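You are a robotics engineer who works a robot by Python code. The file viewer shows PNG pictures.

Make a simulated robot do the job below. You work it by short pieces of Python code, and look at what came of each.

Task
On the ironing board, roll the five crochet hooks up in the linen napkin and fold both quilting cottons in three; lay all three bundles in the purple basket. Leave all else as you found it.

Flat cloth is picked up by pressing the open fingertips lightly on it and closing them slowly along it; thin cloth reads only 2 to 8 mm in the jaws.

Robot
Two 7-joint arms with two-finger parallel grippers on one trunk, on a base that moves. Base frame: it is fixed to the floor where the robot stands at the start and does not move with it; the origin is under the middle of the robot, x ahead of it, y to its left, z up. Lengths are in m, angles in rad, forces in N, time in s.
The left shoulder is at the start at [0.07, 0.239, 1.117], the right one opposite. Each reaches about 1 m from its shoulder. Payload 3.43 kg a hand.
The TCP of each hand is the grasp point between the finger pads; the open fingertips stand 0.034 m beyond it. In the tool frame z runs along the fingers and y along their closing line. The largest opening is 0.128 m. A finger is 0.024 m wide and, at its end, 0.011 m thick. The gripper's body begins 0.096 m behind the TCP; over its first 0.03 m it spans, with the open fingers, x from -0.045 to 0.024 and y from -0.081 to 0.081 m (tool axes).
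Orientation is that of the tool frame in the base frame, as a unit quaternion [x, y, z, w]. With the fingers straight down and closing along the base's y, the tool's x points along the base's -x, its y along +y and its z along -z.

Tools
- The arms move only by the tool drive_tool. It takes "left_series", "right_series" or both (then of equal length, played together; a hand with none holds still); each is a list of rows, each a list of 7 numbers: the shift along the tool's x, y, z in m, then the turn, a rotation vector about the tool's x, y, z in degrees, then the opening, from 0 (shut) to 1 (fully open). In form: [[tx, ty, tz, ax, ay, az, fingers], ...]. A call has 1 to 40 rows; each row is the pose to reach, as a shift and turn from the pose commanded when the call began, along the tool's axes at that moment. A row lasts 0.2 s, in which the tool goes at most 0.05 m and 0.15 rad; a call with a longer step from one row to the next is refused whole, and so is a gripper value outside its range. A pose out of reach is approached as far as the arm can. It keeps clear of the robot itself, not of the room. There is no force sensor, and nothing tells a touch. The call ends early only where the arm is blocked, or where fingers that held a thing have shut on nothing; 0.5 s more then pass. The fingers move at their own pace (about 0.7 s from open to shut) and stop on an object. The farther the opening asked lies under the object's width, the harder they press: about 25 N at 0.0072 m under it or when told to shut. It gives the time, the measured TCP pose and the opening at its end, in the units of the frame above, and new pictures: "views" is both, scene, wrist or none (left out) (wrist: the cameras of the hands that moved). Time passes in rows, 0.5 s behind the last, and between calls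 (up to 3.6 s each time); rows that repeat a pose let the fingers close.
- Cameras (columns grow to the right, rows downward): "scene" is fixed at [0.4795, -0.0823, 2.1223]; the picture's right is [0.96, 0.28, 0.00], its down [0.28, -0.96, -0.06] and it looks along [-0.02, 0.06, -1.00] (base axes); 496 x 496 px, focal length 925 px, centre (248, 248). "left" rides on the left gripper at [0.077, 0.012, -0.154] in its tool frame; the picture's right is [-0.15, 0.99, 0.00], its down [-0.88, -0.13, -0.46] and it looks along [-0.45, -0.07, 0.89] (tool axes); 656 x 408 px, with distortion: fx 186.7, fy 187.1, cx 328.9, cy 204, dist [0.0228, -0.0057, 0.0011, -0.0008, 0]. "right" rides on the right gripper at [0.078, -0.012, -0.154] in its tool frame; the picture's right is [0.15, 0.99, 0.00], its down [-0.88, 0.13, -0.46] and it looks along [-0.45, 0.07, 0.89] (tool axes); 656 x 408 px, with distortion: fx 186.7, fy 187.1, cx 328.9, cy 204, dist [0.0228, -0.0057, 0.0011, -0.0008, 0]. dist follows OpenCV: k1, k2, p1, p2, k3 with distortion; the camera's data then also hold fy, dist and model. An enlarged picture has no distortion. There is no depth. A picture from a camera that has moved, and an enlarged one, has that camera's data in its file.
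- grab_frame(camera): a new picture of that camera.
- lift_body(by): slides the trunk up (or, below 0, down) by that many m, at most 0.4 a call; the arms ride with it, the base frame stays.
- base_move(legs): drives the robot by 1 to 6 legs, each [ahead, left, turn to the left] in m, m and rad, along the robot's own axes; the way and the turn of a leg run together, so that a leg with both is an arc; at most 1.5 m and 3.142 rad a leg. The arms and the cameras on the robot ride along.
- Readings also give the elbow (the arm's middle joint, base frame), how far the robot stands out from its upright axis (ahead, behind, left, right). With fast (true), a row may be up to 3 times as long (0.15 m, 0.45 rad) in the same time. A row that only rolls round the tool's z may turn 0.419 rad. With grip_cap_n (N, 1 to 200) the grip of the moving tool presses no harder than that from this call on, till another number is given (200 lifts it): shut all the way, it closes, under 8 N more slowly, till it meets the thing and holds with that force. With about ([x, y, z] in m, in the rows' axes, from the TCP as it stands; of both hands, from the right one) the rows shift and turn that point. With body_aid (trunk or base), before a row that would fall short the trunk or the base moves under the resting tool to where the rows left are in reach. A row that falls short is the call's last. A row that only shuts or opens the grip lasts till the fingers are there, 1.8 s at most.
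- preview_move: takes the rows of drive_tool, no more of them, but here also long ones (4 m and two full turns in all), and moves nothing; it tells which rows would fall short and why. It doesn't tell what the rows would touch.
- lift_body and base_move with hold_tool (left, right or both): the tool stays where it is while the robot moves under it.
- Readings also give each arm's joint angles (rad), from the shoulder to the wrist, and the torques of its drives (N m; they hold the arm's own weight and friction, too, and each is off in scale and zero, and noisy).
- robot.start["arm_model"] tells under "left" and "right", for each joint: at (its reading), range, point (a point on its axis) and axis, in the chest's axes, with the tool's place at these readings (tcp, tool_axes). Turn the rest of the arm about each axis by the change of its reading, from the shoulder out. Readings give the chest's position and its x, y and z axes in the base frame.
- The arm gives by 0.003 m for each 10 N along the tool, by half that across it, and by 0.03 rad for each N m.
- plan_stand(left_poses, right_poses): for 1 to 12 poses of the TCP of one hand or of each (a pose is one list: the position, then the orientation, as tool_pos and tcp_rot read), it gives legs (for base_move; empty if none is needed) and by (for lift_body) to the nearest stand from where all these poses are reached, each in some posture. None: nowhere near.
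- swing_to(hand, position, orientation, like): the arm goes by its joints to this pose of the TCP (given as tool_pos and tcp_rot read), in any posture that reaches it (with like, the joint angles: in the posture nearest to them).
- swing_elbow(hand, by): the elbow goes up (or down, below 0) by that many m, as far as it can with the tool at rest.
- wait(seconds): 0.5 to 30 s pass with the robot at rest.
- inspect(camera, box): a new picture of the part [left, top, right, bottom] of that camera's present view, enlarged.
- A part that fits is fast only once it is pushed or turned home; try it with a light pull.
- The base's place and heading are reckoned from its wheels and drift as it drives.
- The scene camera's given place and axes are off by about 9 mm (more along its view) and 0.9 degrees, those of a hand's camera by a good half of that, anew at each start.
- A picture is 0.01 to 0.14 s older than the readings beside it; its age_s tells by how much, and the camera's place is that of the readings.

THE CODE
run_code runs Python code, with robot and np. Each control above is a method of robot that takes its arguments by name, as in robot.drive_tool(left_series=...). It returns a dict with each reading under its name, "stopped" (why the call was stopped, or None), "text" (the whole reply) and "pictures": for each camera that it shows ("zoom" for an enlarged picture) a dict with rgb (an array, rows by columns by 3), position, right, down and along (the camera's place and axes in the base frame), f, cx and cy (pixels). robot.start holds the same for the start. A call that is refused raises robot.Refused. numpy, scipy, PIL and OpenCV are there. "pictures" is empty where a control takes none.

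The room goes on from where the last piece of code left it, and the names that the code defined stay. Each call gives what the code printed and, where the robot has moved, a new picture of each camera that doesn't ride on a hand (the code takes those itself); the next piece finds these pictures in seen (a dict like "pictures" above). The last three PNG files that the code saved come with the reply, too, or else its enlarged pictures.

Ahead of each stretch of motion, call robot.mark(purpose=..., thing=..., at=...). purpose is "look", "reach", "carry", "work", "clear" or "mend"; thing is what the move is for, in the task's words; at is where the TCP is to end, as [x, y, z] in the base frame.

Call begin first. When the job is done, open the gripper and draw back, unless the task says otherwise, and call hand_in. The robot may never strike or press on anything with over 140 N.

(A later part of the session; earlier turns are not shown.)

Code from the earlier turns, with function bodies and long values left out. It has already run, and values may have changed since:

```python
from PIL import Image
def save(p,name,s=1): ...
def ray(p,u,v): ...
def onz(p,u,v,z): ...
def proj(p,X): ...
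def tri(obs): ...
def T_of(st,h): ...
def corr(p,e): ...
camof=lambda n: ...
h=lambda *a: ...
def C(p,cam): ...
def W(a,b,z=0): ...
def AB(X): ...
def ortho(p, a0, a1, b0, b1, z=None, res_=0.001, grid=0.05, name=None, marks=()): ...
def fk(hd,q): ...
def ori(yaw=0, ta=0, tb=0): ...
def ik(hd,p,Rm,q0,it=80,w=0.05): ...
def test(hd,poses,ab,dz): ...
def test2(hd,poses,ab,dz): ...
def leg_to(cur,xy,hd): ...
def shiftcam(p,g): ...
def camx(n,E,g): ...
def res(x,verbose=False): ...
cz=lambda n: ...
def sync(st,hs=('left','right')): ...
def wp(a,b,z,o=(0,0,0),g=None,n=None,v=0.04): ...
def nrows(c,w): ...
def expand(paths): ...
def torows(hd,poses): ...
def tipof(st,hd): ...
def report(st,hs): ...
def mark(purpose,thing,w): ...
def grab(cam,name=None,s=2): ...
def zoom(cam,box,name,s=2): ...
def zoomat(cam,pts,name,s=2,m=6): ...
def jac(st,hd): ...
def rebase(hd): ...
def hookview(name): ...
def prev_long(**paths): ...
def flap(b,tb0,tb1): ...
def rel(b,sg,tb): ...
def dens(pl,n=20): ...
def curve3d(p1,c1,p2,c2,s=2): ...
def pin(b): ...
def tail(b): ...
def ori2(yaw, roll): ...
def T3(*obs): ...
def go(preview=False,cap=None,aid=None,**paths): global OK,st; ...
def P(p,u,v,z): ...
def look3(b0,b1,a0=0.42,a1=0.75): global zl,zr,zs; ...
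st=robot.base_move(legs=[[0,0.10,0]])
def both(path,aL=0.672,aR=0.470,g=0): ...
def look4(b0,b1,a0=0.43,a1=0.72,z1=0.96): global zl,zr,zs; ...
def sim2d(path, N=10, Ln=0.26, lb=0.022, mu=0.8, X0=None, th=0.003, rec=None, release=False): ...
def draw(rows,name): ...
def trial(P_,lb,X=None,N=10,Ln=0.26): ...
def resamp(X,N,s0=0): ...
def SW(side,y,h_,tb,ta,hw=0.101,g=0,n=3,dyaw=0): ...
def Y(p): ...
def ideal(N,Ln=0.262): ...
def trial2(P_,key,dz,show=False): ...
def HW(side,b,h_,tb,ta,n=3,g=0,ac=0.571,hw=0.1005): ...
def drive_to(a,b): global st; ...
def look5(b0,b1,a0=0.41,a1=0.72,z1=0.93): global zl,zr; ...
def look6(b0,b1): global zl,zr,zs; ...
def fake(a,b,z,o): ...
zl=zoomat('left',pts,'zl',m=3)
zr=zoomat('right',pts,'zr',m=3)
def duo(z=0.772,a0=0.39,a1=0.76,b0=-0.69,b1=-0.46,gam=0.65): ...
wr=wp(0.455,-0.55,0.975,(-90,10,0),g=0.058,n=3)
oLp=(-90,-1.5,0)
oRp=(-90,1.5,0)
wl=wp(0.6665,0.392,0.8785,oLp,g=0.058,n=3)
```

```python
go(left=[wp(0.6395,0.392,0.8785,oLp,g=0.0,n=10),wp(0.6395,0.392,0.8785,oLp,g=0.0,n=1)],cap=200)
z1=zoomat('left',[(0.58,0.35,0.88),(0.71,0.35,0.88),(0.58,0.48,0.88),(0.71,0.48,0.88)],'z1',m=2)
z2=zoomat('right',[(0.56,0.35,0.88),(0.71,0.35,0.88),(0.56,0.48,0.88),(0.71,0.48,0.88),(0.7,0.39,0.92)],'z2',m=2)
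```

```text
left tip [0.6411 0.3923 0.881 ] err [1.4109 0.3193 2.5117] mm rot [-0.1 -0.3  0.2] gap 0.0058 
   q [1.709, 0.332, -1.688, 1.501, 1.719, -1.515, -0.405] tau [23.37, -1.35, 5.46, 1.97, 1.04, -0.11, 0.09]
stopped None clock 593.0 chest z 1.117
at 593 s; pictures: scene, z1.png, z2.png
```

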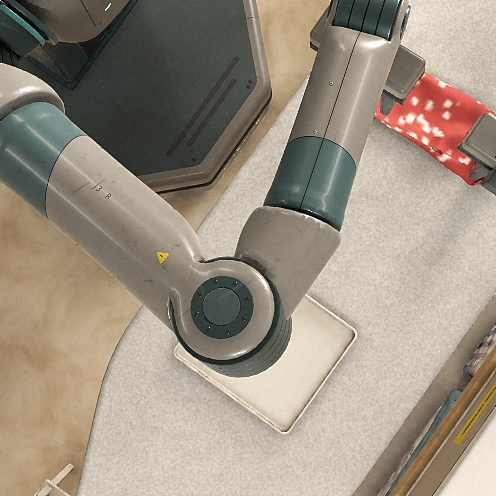

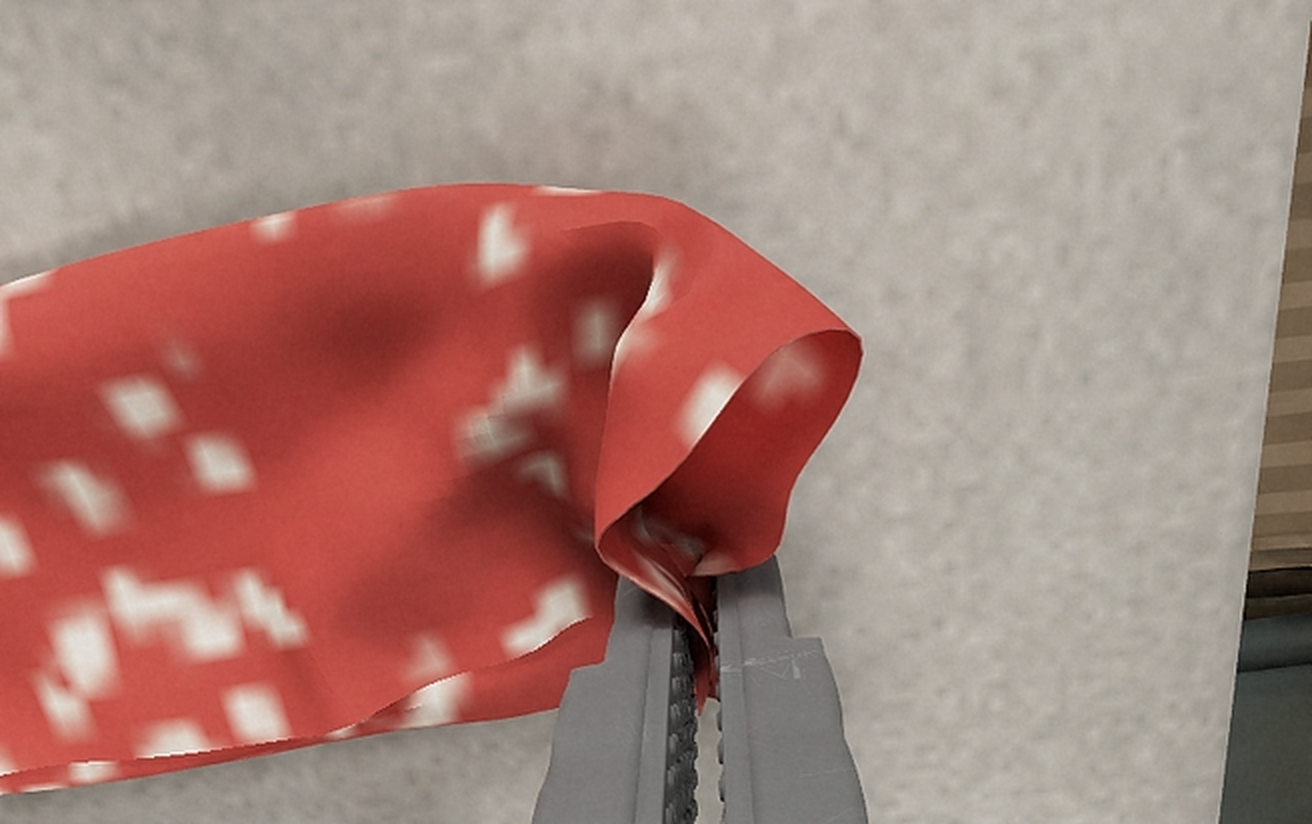

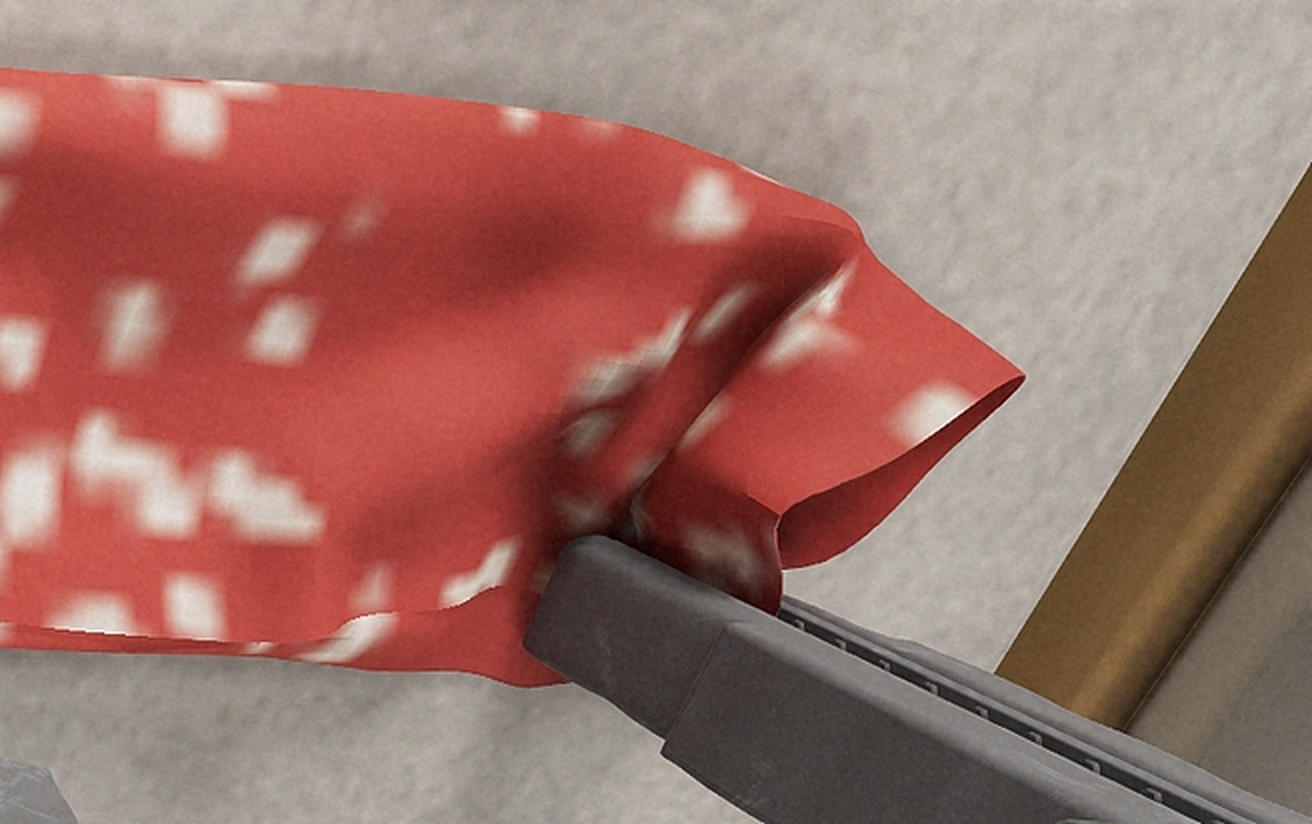

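```python
z1=zoomat('left',[(0.41,0.35,0.88),(0.52,0.35,0.88),(0.41,0.47,0.88),(0.52,0.47,0.88)],'z1',m=2)
z2=zoomat('right',[(0.41,0.35,0.88),(0.52,0.35,0.88),(0.41,0.47,0.88),(0.52,0.47,0.88)],'z2',m=2)
ortho(z2,0.40,0.53,0.34,0.48,z=0.884,res_=0.0002,grid=0.01,name='o1.png')
```

```text
at 593 s; pictures: z1.png, z2.png, o1.png
```

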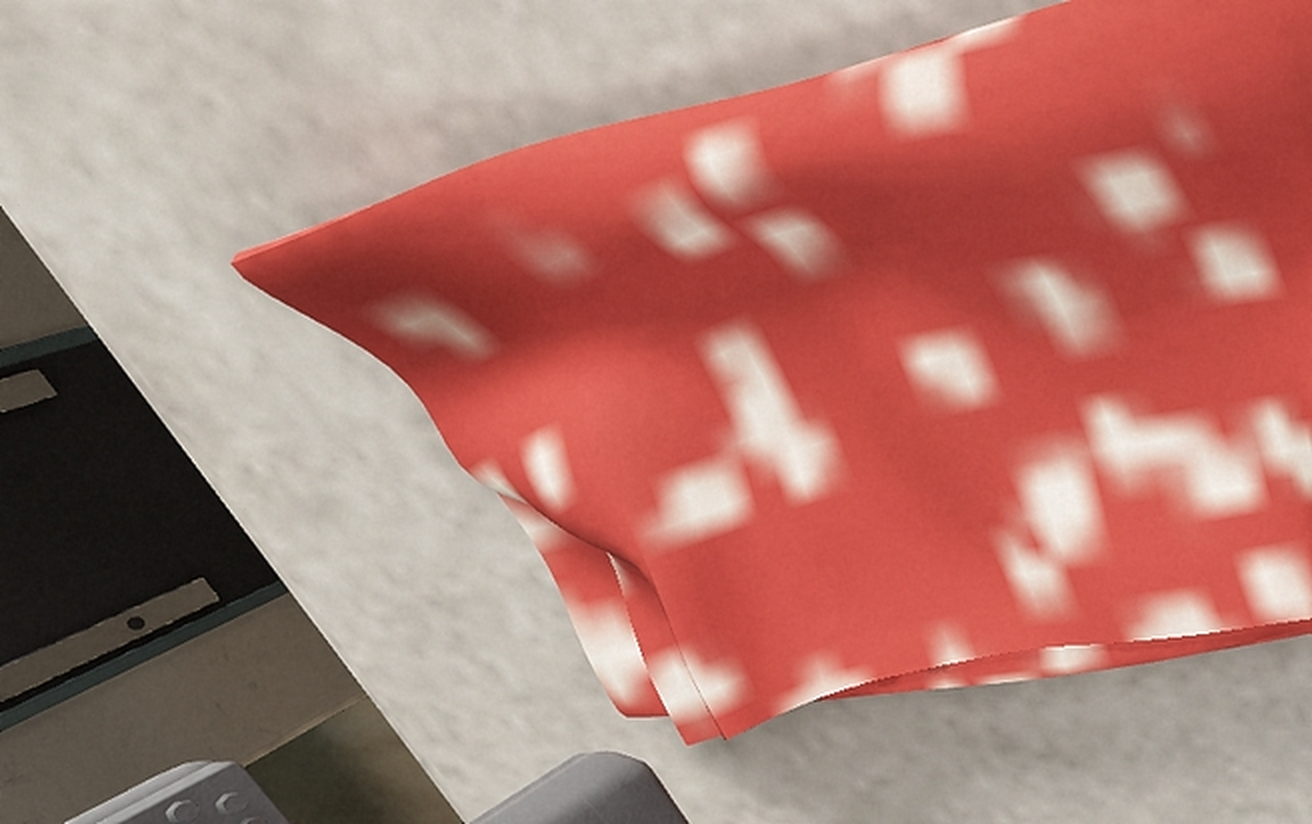

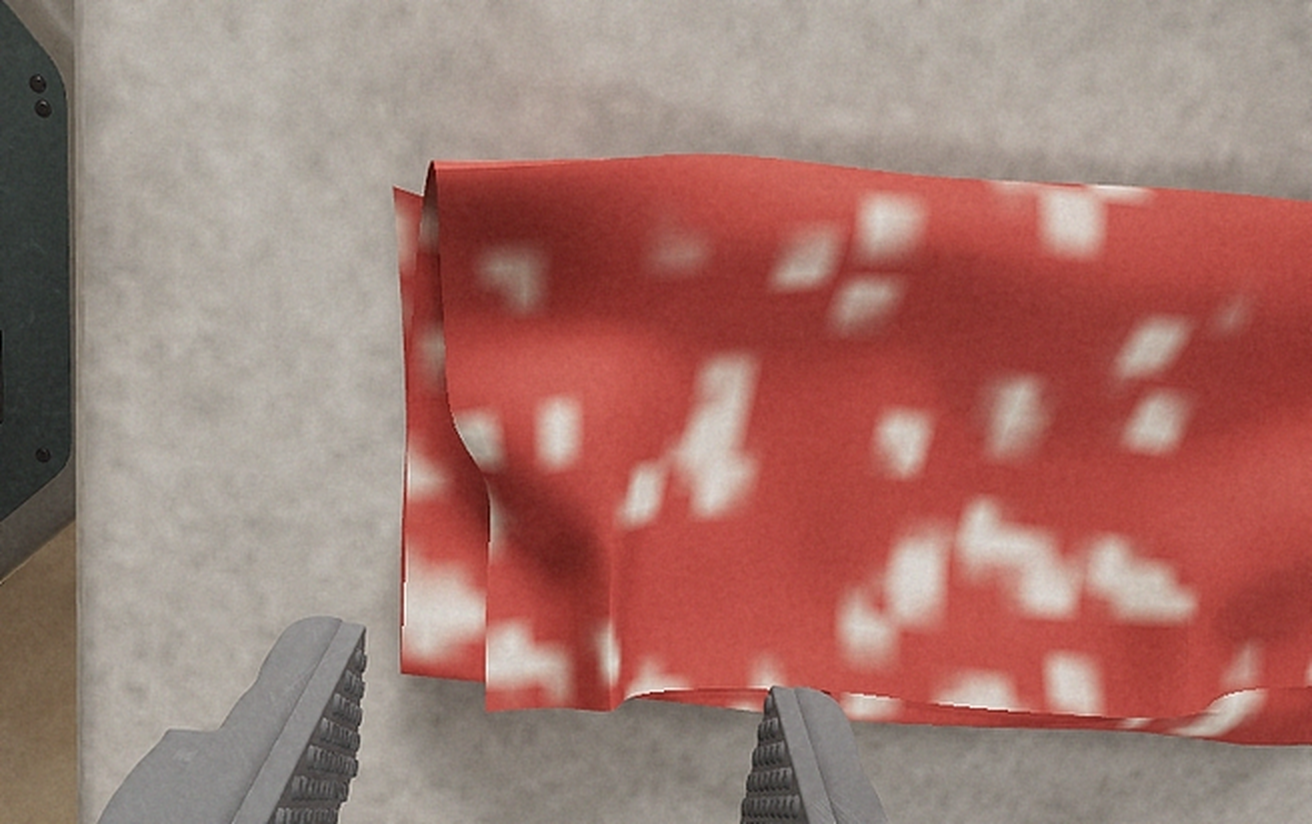

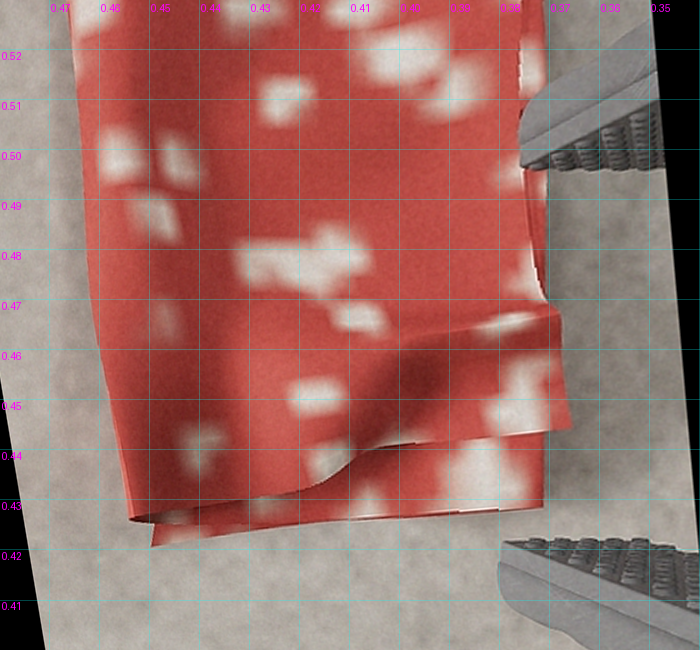

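```python
wr=wp(0.4515,0.383,0.8785,oRp,g=0.058,n=3)
mark('reach','red quilting cotton',wr)
go(left=[wp(0.641,0.392,0.887,(-90,-12,0),n=3),wp(0.641,0.392,0.889,(-90,-18,0),n=3)],
   right=[wp(0.4515,0.383,0.902,(-90,2.5,0),g=0.058,n=3),wr],cap=200)
z1=zoomat('left',[(0.40,0.35,0.88),(0.68,0.35,0.88),(0.40,0.48,0.88),(0.68,0.48,0.88)],'z1',m=2)
z2=zoomat('right',[(0.40,0.35,0.88),(0.52,0.35,0.88),(0.40,0.47,0.88),(0.52,0.47,0.88)],'z2',m=2)
```

```text
left tip [0.6403 0.3921 0.889 ] err [-0.6822  0.1543 -0.0359] mm rot [-0.1  0.   0.2] gap 0.003 
   q [1.669, 0.22, -1.669, 1.143, 1.937, -1.726, -0.63] tau [29.53, -0.39, 6.24, 0.39, 0.38, -0.24, 0.05]
right tip [0.4512 0.3835 0.8805] err [-0.3134  0.4074  2.0117] mm rot [ 0.2 -0.1  0. ] gap 0.0582 
   q [1.78, 0.19, -1.695, 2.014, -1.45, 1.412, 0.229] tau [23.21, 0.18, 9.91, -2.58, 0.03, 0.05, 0.09]
stopped None clock 595.1 chest z 1.1172
at 595 s; pictures: scene, z1.png, z2.png
```

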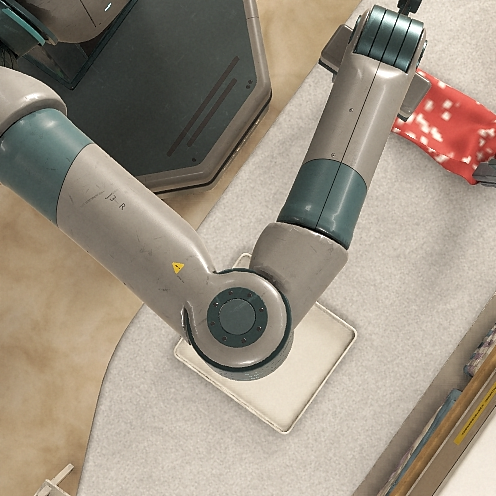

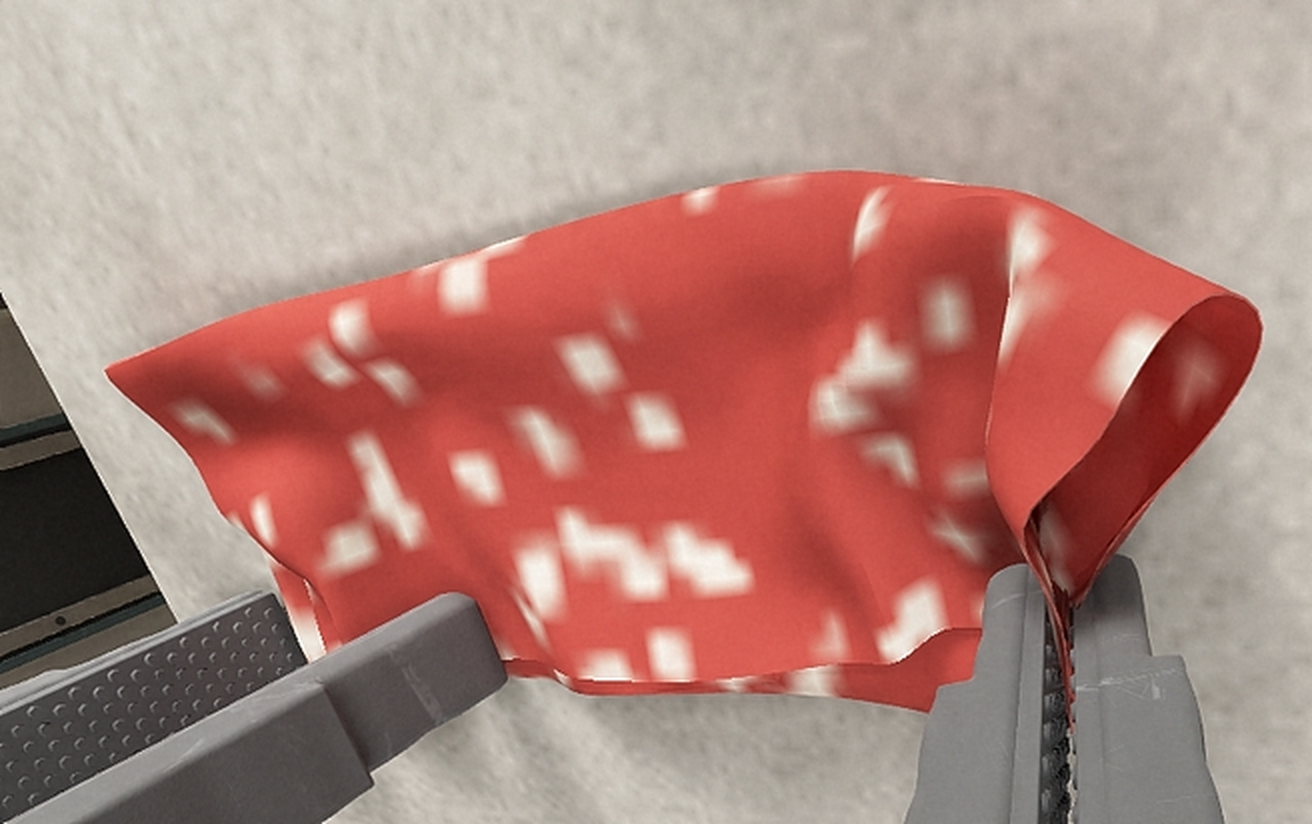

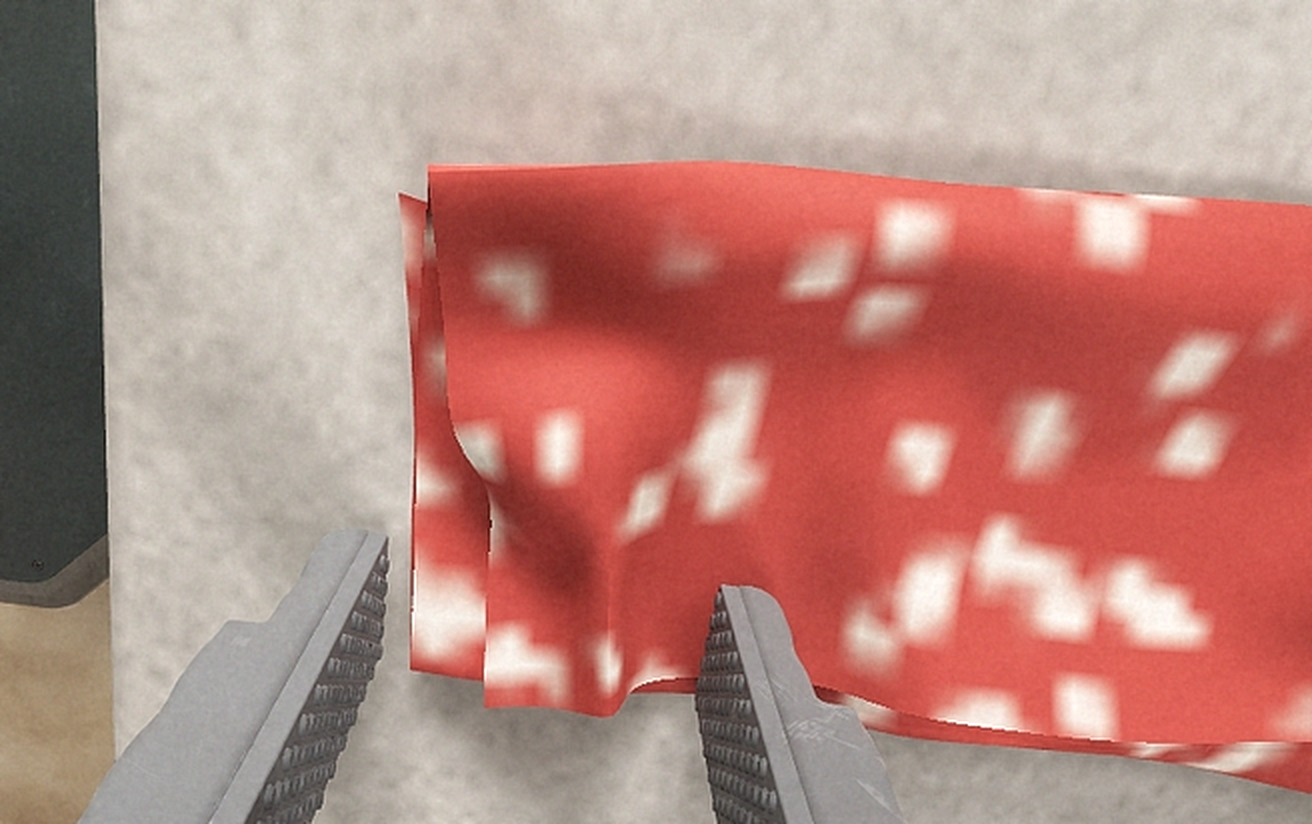

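```python
go(right=[wp(0.4785,0.383,0.8785,oRp,g=0.0,n=10),wp(0.4785,0.383,0.8785,oRp,g=0.0,n=1)],cap=200)
z1=zoomat('left',[(0.42,0.35,0.88),(0.68,0.35,0.88),(0.42,0.48,0.88),(0.68,0.48,0.88)],'z1',m=2)
z2=zoomat('right',[(0.41,0.35,0.88),(0.55,0.35,0.88),(0.41,0.47,0.88),(0.55,0.47,0.88)],'z2',m=2)
```

```text
right tip [0.4772 0.384  0.881 ] err [-1.2585  0.9216  2.5117] mm rot [ 0.1 -0.   0. ] gap 0.0071 
   q [1.772, 0.195, -1.696, 1.939, -1.447, 1.424, 0.148] tau [23.35, 1.36, 9.12, -3.78, -0.62, 0.37, 0.12]
stopped None clock 598.0 chest z 1.1172
at 598 s; pictures: scene, z1.png, z2.png
```

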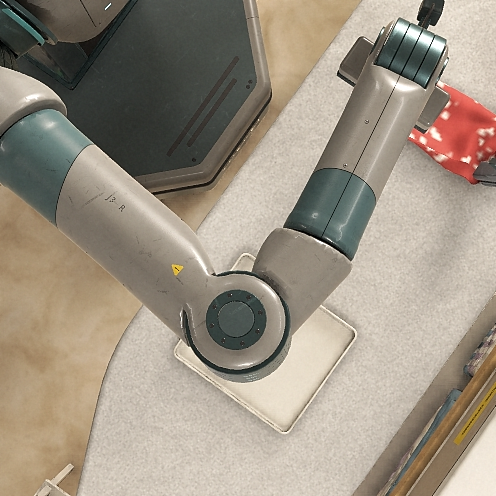

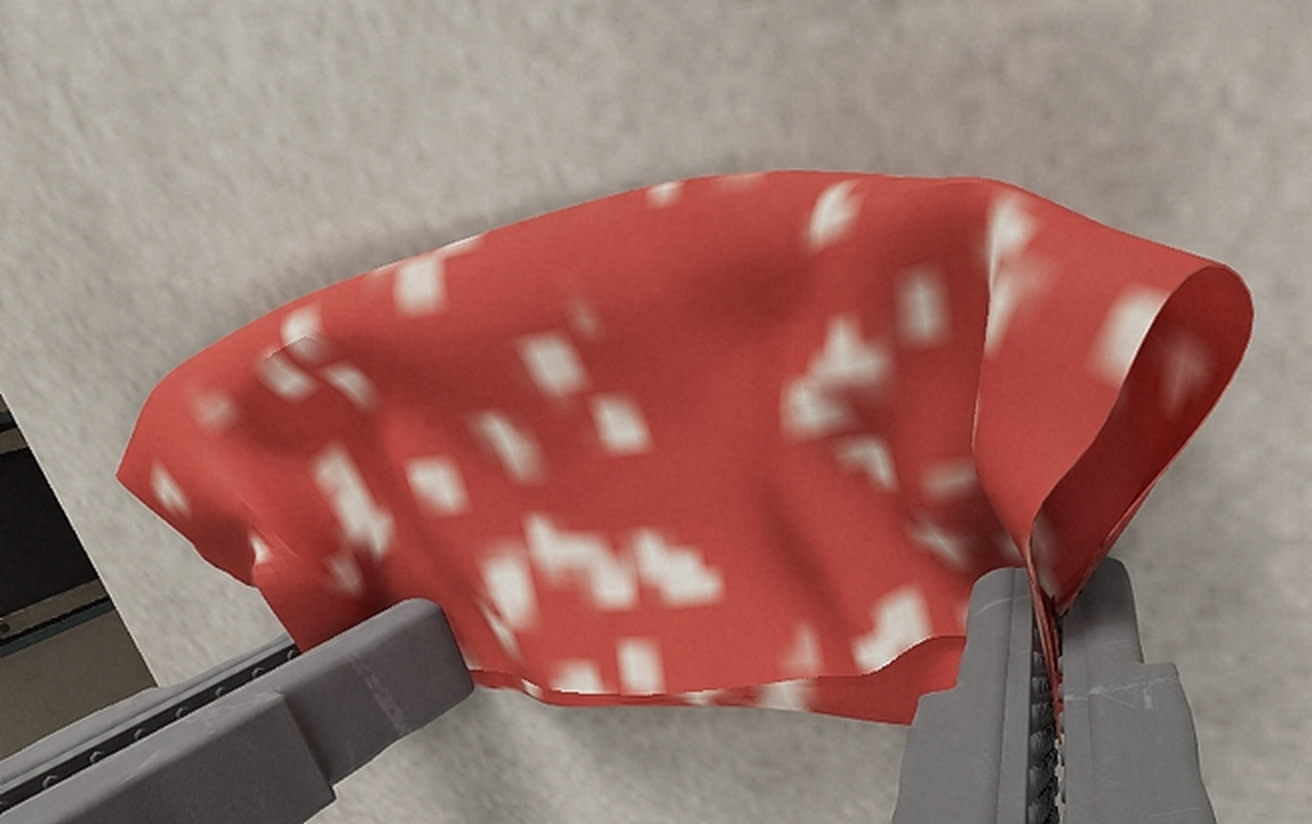

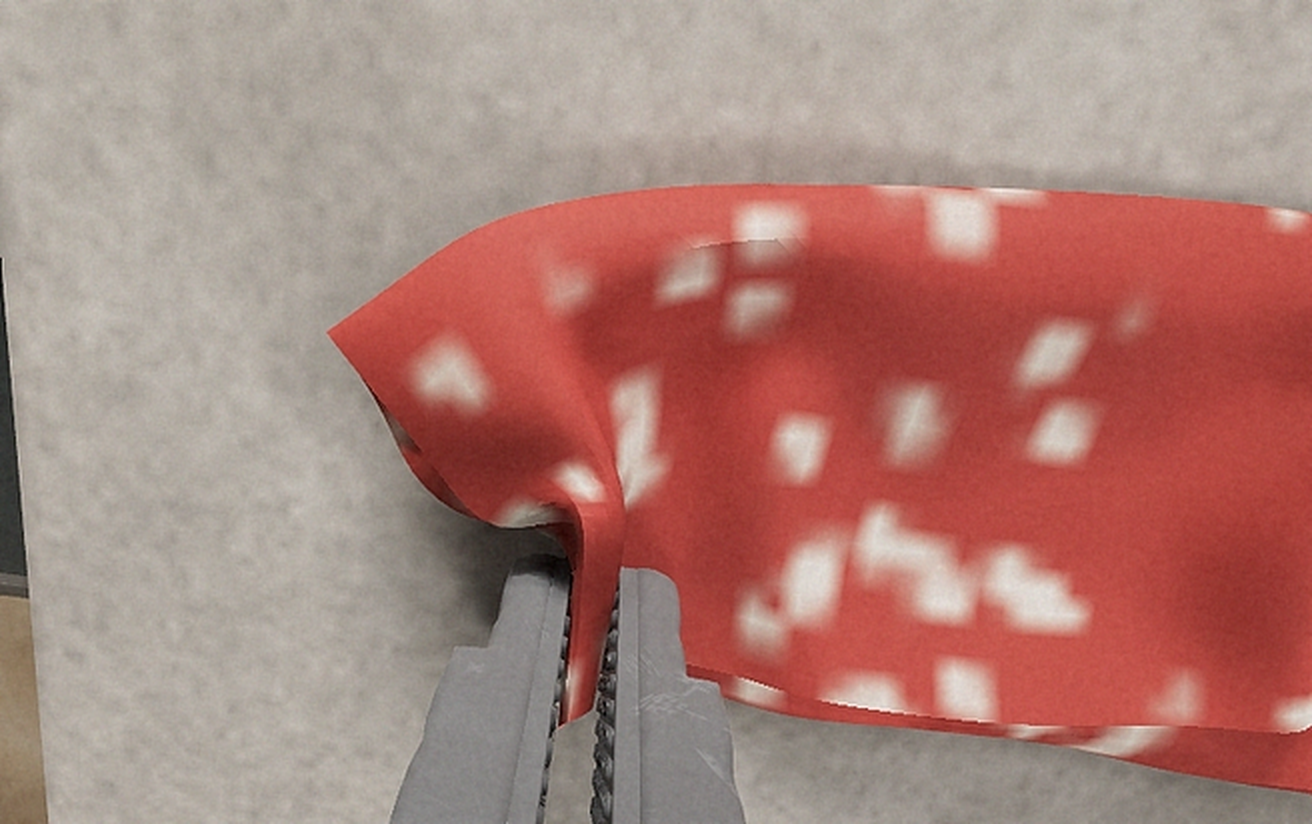

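```python
wl=wp(0.643,0.392,0.92,(-90,-9,0),n=4); wr=wp(0.477,0.385,0.92,(-90,16,0),n=4)
mark('carry','red quilting cotton',wp(0.635,-0.565,0.785,(-90,-9,0)))
go(left=[wp(0.641,0.392,0.893,(-90,-17,0),n=2),wl],right=[wp(0.4775,0.384,0.892,(-90,5,0),n=2),wr],cap=200)
look5(0.35,0.48,0.42,0.70,0.94)
```

```text
left tip [0.6437 0.3929 0.9199] err [ 0.6705  1.0722 -0.0814] mm rot [-0.2  0.   0.2] gap 0.003 
   q [1.731, 0.283, -1.649, 1.321, 1.862, -1.651, -0.525] tau [28.28, -0.58, 6.33, 0.59, 0.37, -0.01, 0.15]
right tip [0.4772 0.3853 0.9201] err [0.4518 0.2199 0.1171] mm rot [0.2 0.4 0.1] gap 0.003 
   q [1.892, 0.168, -1.703, 2.103, -1.597, 1.438, 0.36] tau [24.76, 0.7, 10.91, -3.39, -0.05, 0.36, 0.08]
stopped None clock 600.2 chest z 1.1178
at 600 s; pictures: scene, zl.png, zr.png
```

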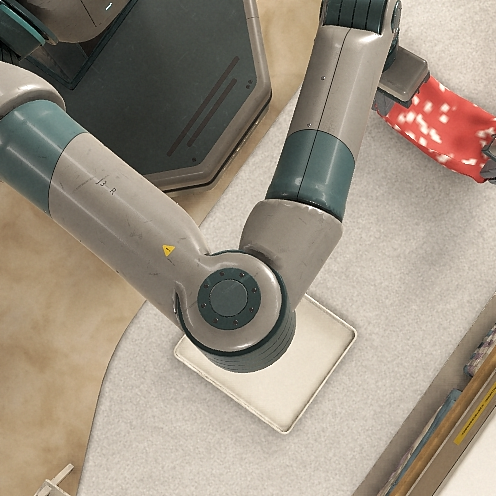

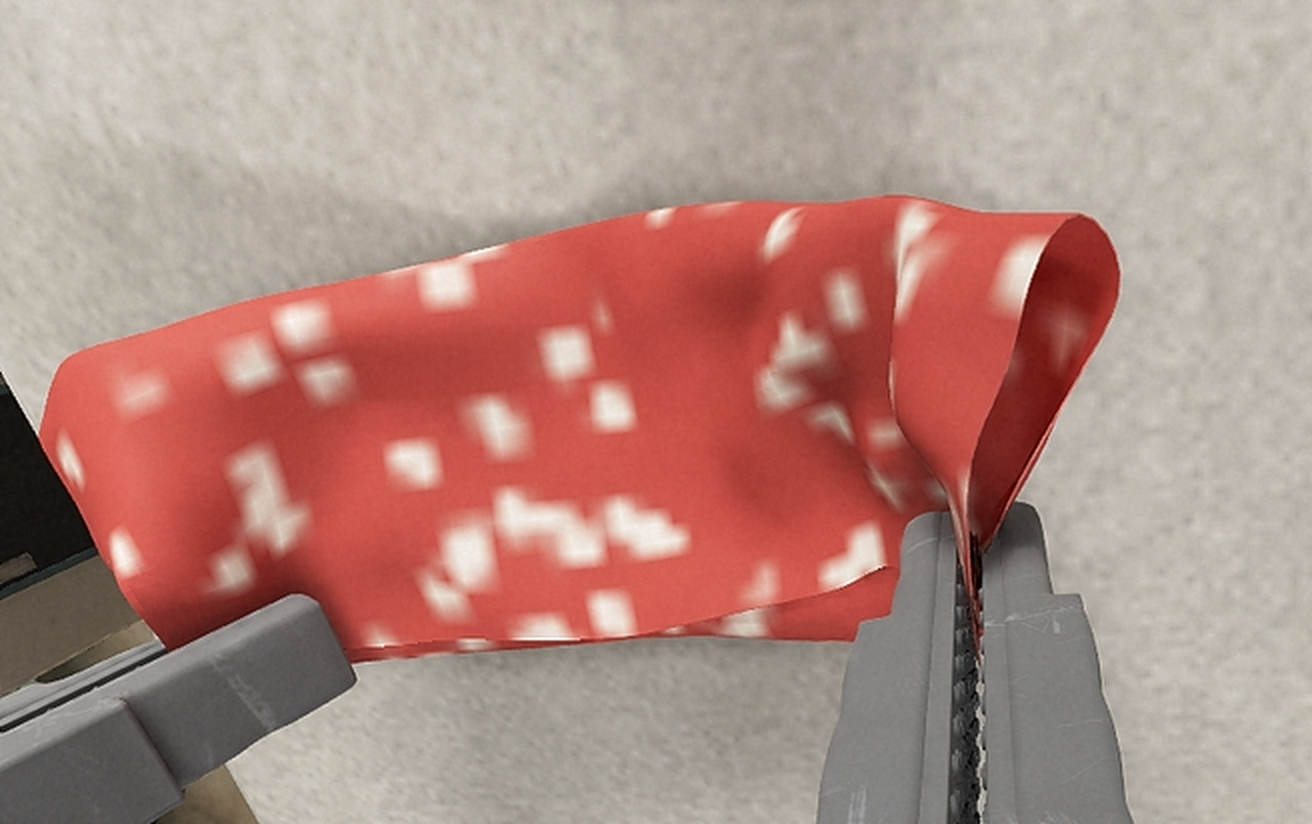

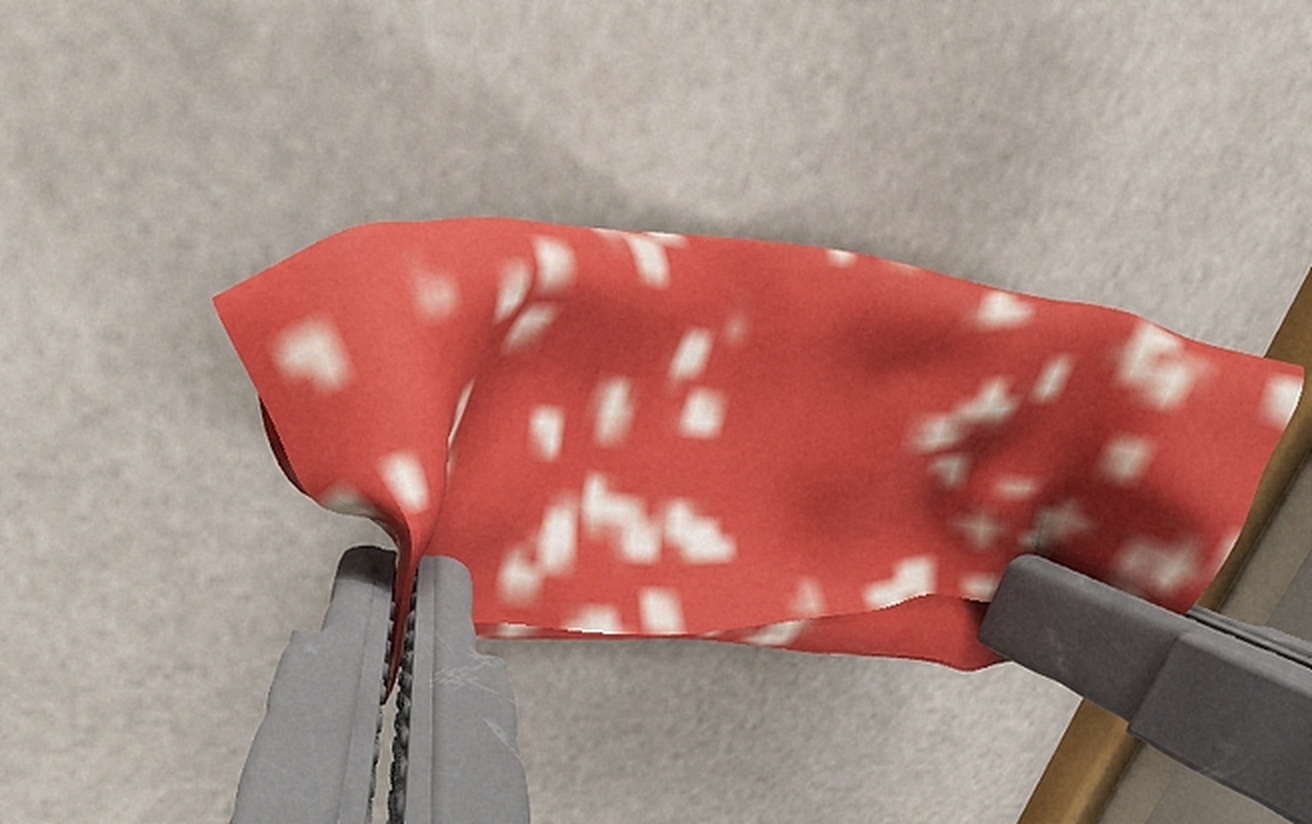

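```python
go(left=[wp(0.645,0.392,0.985,(-90,-8,0),n=5)],right=[wp(0.477,0.387,0.985,(-90,16,0),n=5)],cap=200)
if OK and st['left_finger_gap']>0.0012 and st['right_finger_gap']>0.0012:
    drive_to(0,-0.60)
pl=grab('left'); pr=grab('right')
a=ortho(pl,0.33,0.82,-0.72,-0.40,z=0.825,res_=0.0006); b=ortho(pr,0.33,0.82,-0.72,-0.40,z=0.825,res_=0.0006)
im=Image.new('RGB',(a.width*2,a.height)); im.paste(a,(0,0)); im.paste(b,(a.width,0)); im.save('o1.png')
zl=zoom('left',[110,80,420,240],'zl'); zr=zoom('right',[200,70,510,240],'zr')
```

```text
left tip [0.645  0.3933 0.9848] err [ 0.0073  1.3511 -0.1691] mm rot [-0.1  0.1  0.2] gap 0.003 
   q [1.817, 0.272, -1.616, 1.286, 1.909, -1.724, -0.532] tau [28.77, -1.02, 6.34, -0.08, 0.38, -0.18, 0.04]
right tip [0.4769 0.3873 0.9851] err [0.1296 0.2339 0.1171] mm rot [0.2 0.4 0.1] gap 0.003 
   q [1.977, 0.18, -1.609, 2.054, -1.466, 1.496, 0.293] tau [24.11, 0.96, 10.55, -4.28, -0.17, 0.32, 0.15]
stopped None clock 602.1 chest z 1.118
[ 0.006 -0.939  0.004] None [-0.0002 -0.6036  0.    ] -0.351 [ 0.6513 -0.5442  0.9848] [ 0.483  -0.5514  0.9847] 0.003 0.003 607.2
at 607 s; pictures: scene, o1.png, zl.png, zr.png
```

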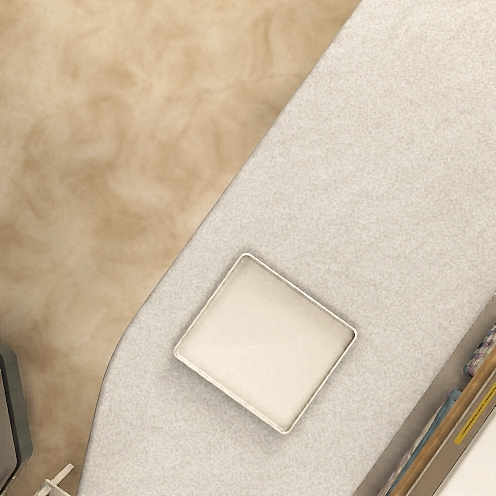

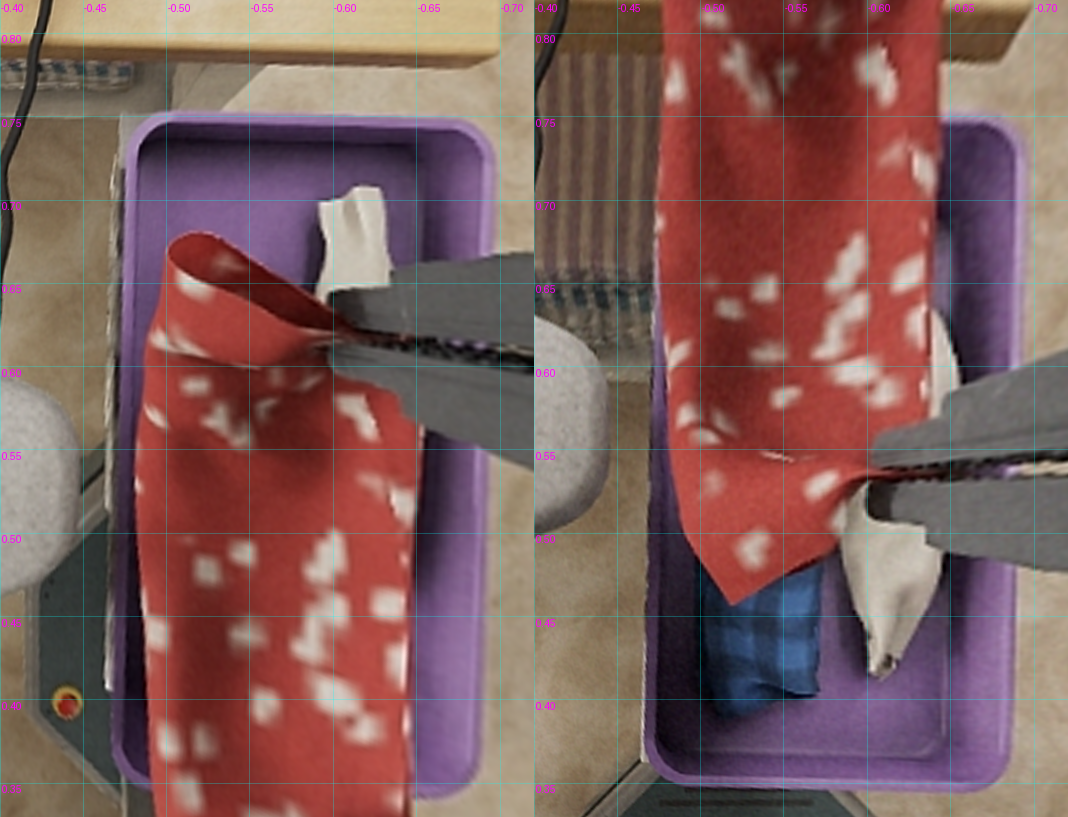

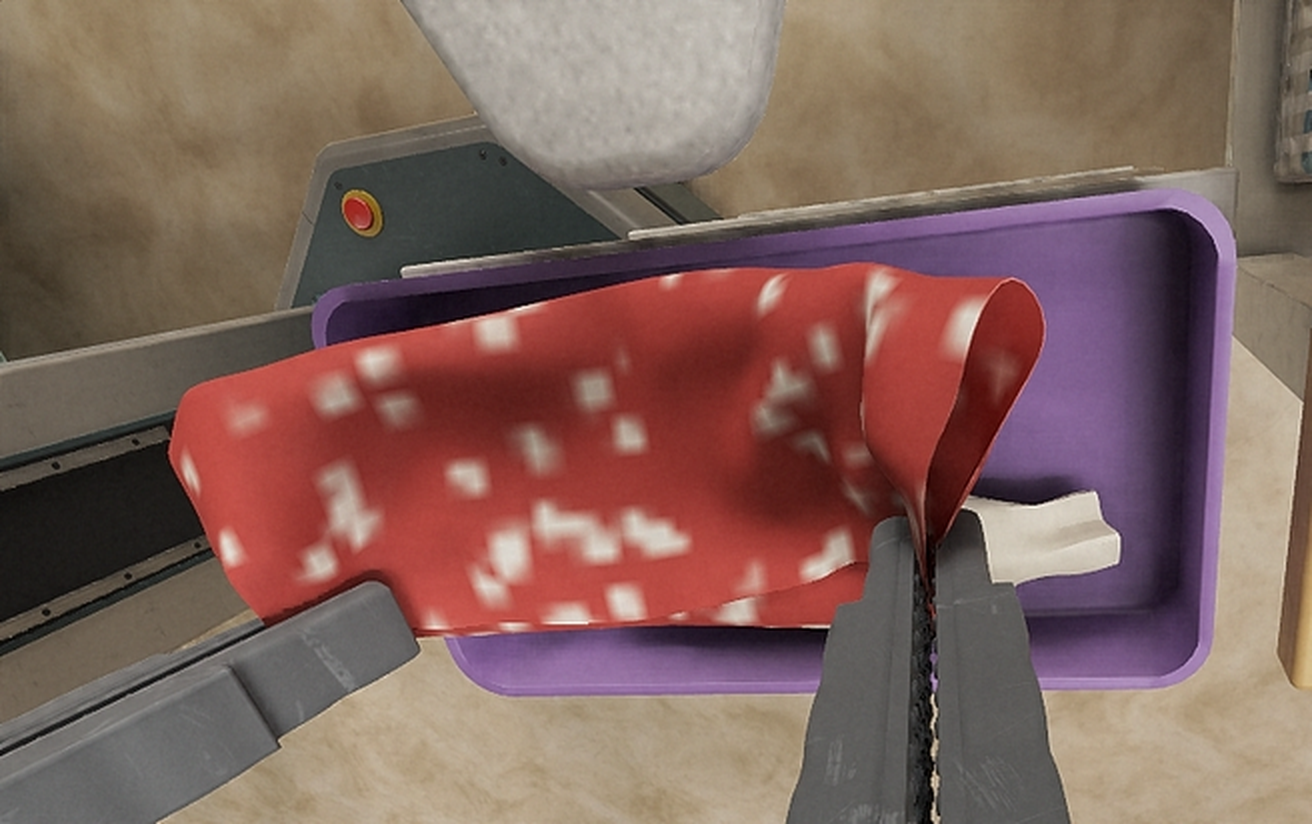

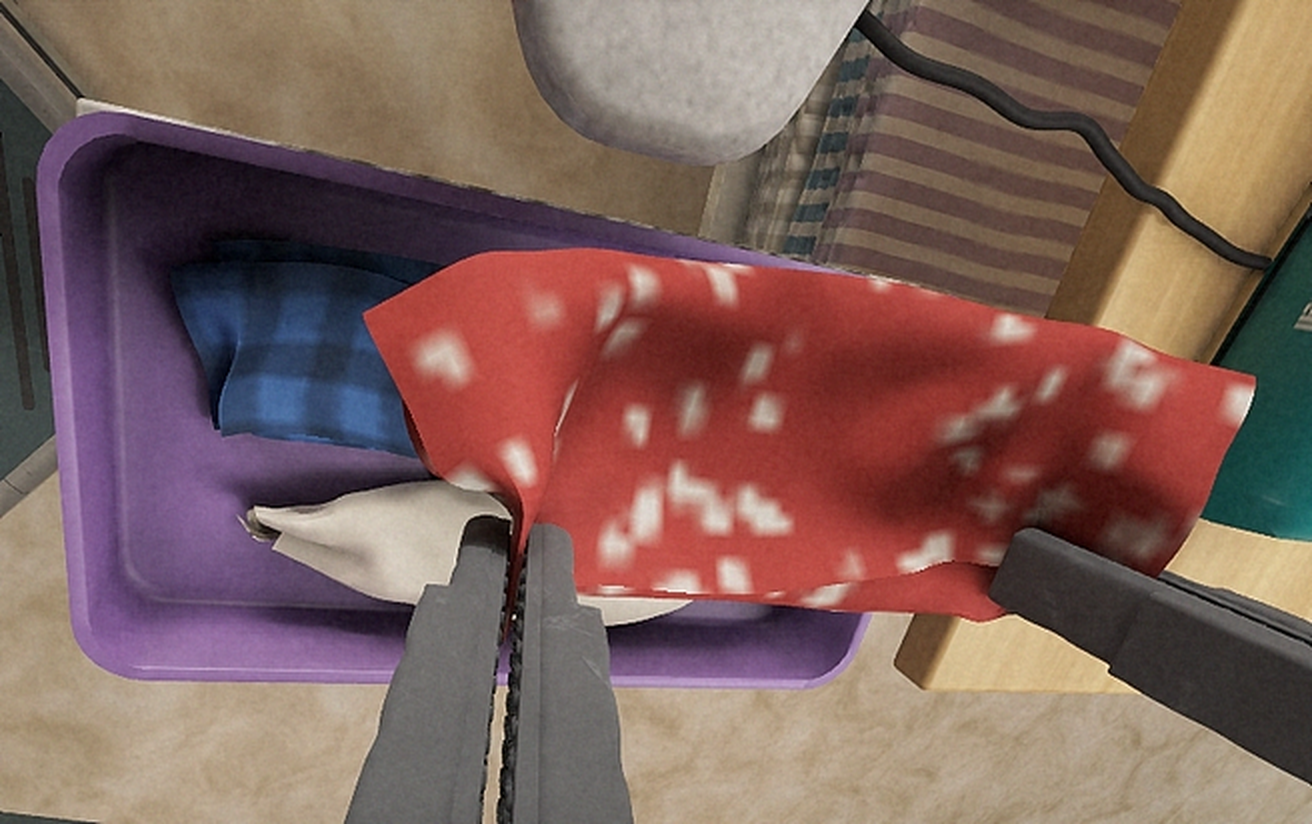

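```python
rebase('left'); rebase('right')
oL=(-90,-6,0); oR=(-90,14,0)
wl=wp(0.620,-0.569,0.783,oL,n=3); wr=wp(0.452,-0.573,0.782,oR,n=3)
mark('carry','red quilting cotton',wl)
go(left=[wp(0.630,-0.563,0.90,oL,n=4),wp(0.620,-0.564,0.81,oL,n=5),wl],
   right=[wp(0.462,-0.568,0.90,oR,n=4),wp(0.452,-0.568,0.81,oR,n=5),wr])
pts=[(a,b,0.77) for a in (0.37,0.72) for b in (-0.47,-0.64)]
zl=zoomat('left',pts,'zl',m=3); zr=zoomat('right',pts,'zr',m=3)
```

```text
left tip [ 0.6199 -0.5689  0.7834] err [-0.0661  0.1535  0.3863] mm rot [-0.1  0.1  0.2] gap 0.003 
   q [1.576, 0.281, -1.747, 1.478, 1.688, -1.435, -0.391] tau [27.56, -0.85, 6.66, 1.79, 0.2, 0.12, 0.09]
right tip [ 0.4519 -0.5727  0.7821] err [-0.0619  0.1371  0.1099] mm rot [ 0.2 -0.1  0.1] gap 0.003 
   q [1.681, 0.15, -1.895, 2.194, -1.888, 1.375, 0.531] tau [24.09, -0.66, 10.56, -1.52, -0.12, 0.35, 0.14]
stopped None clock 610.0 chest z 1.1156
at 610 s; pictures: scene, zl.png, zr.png
```

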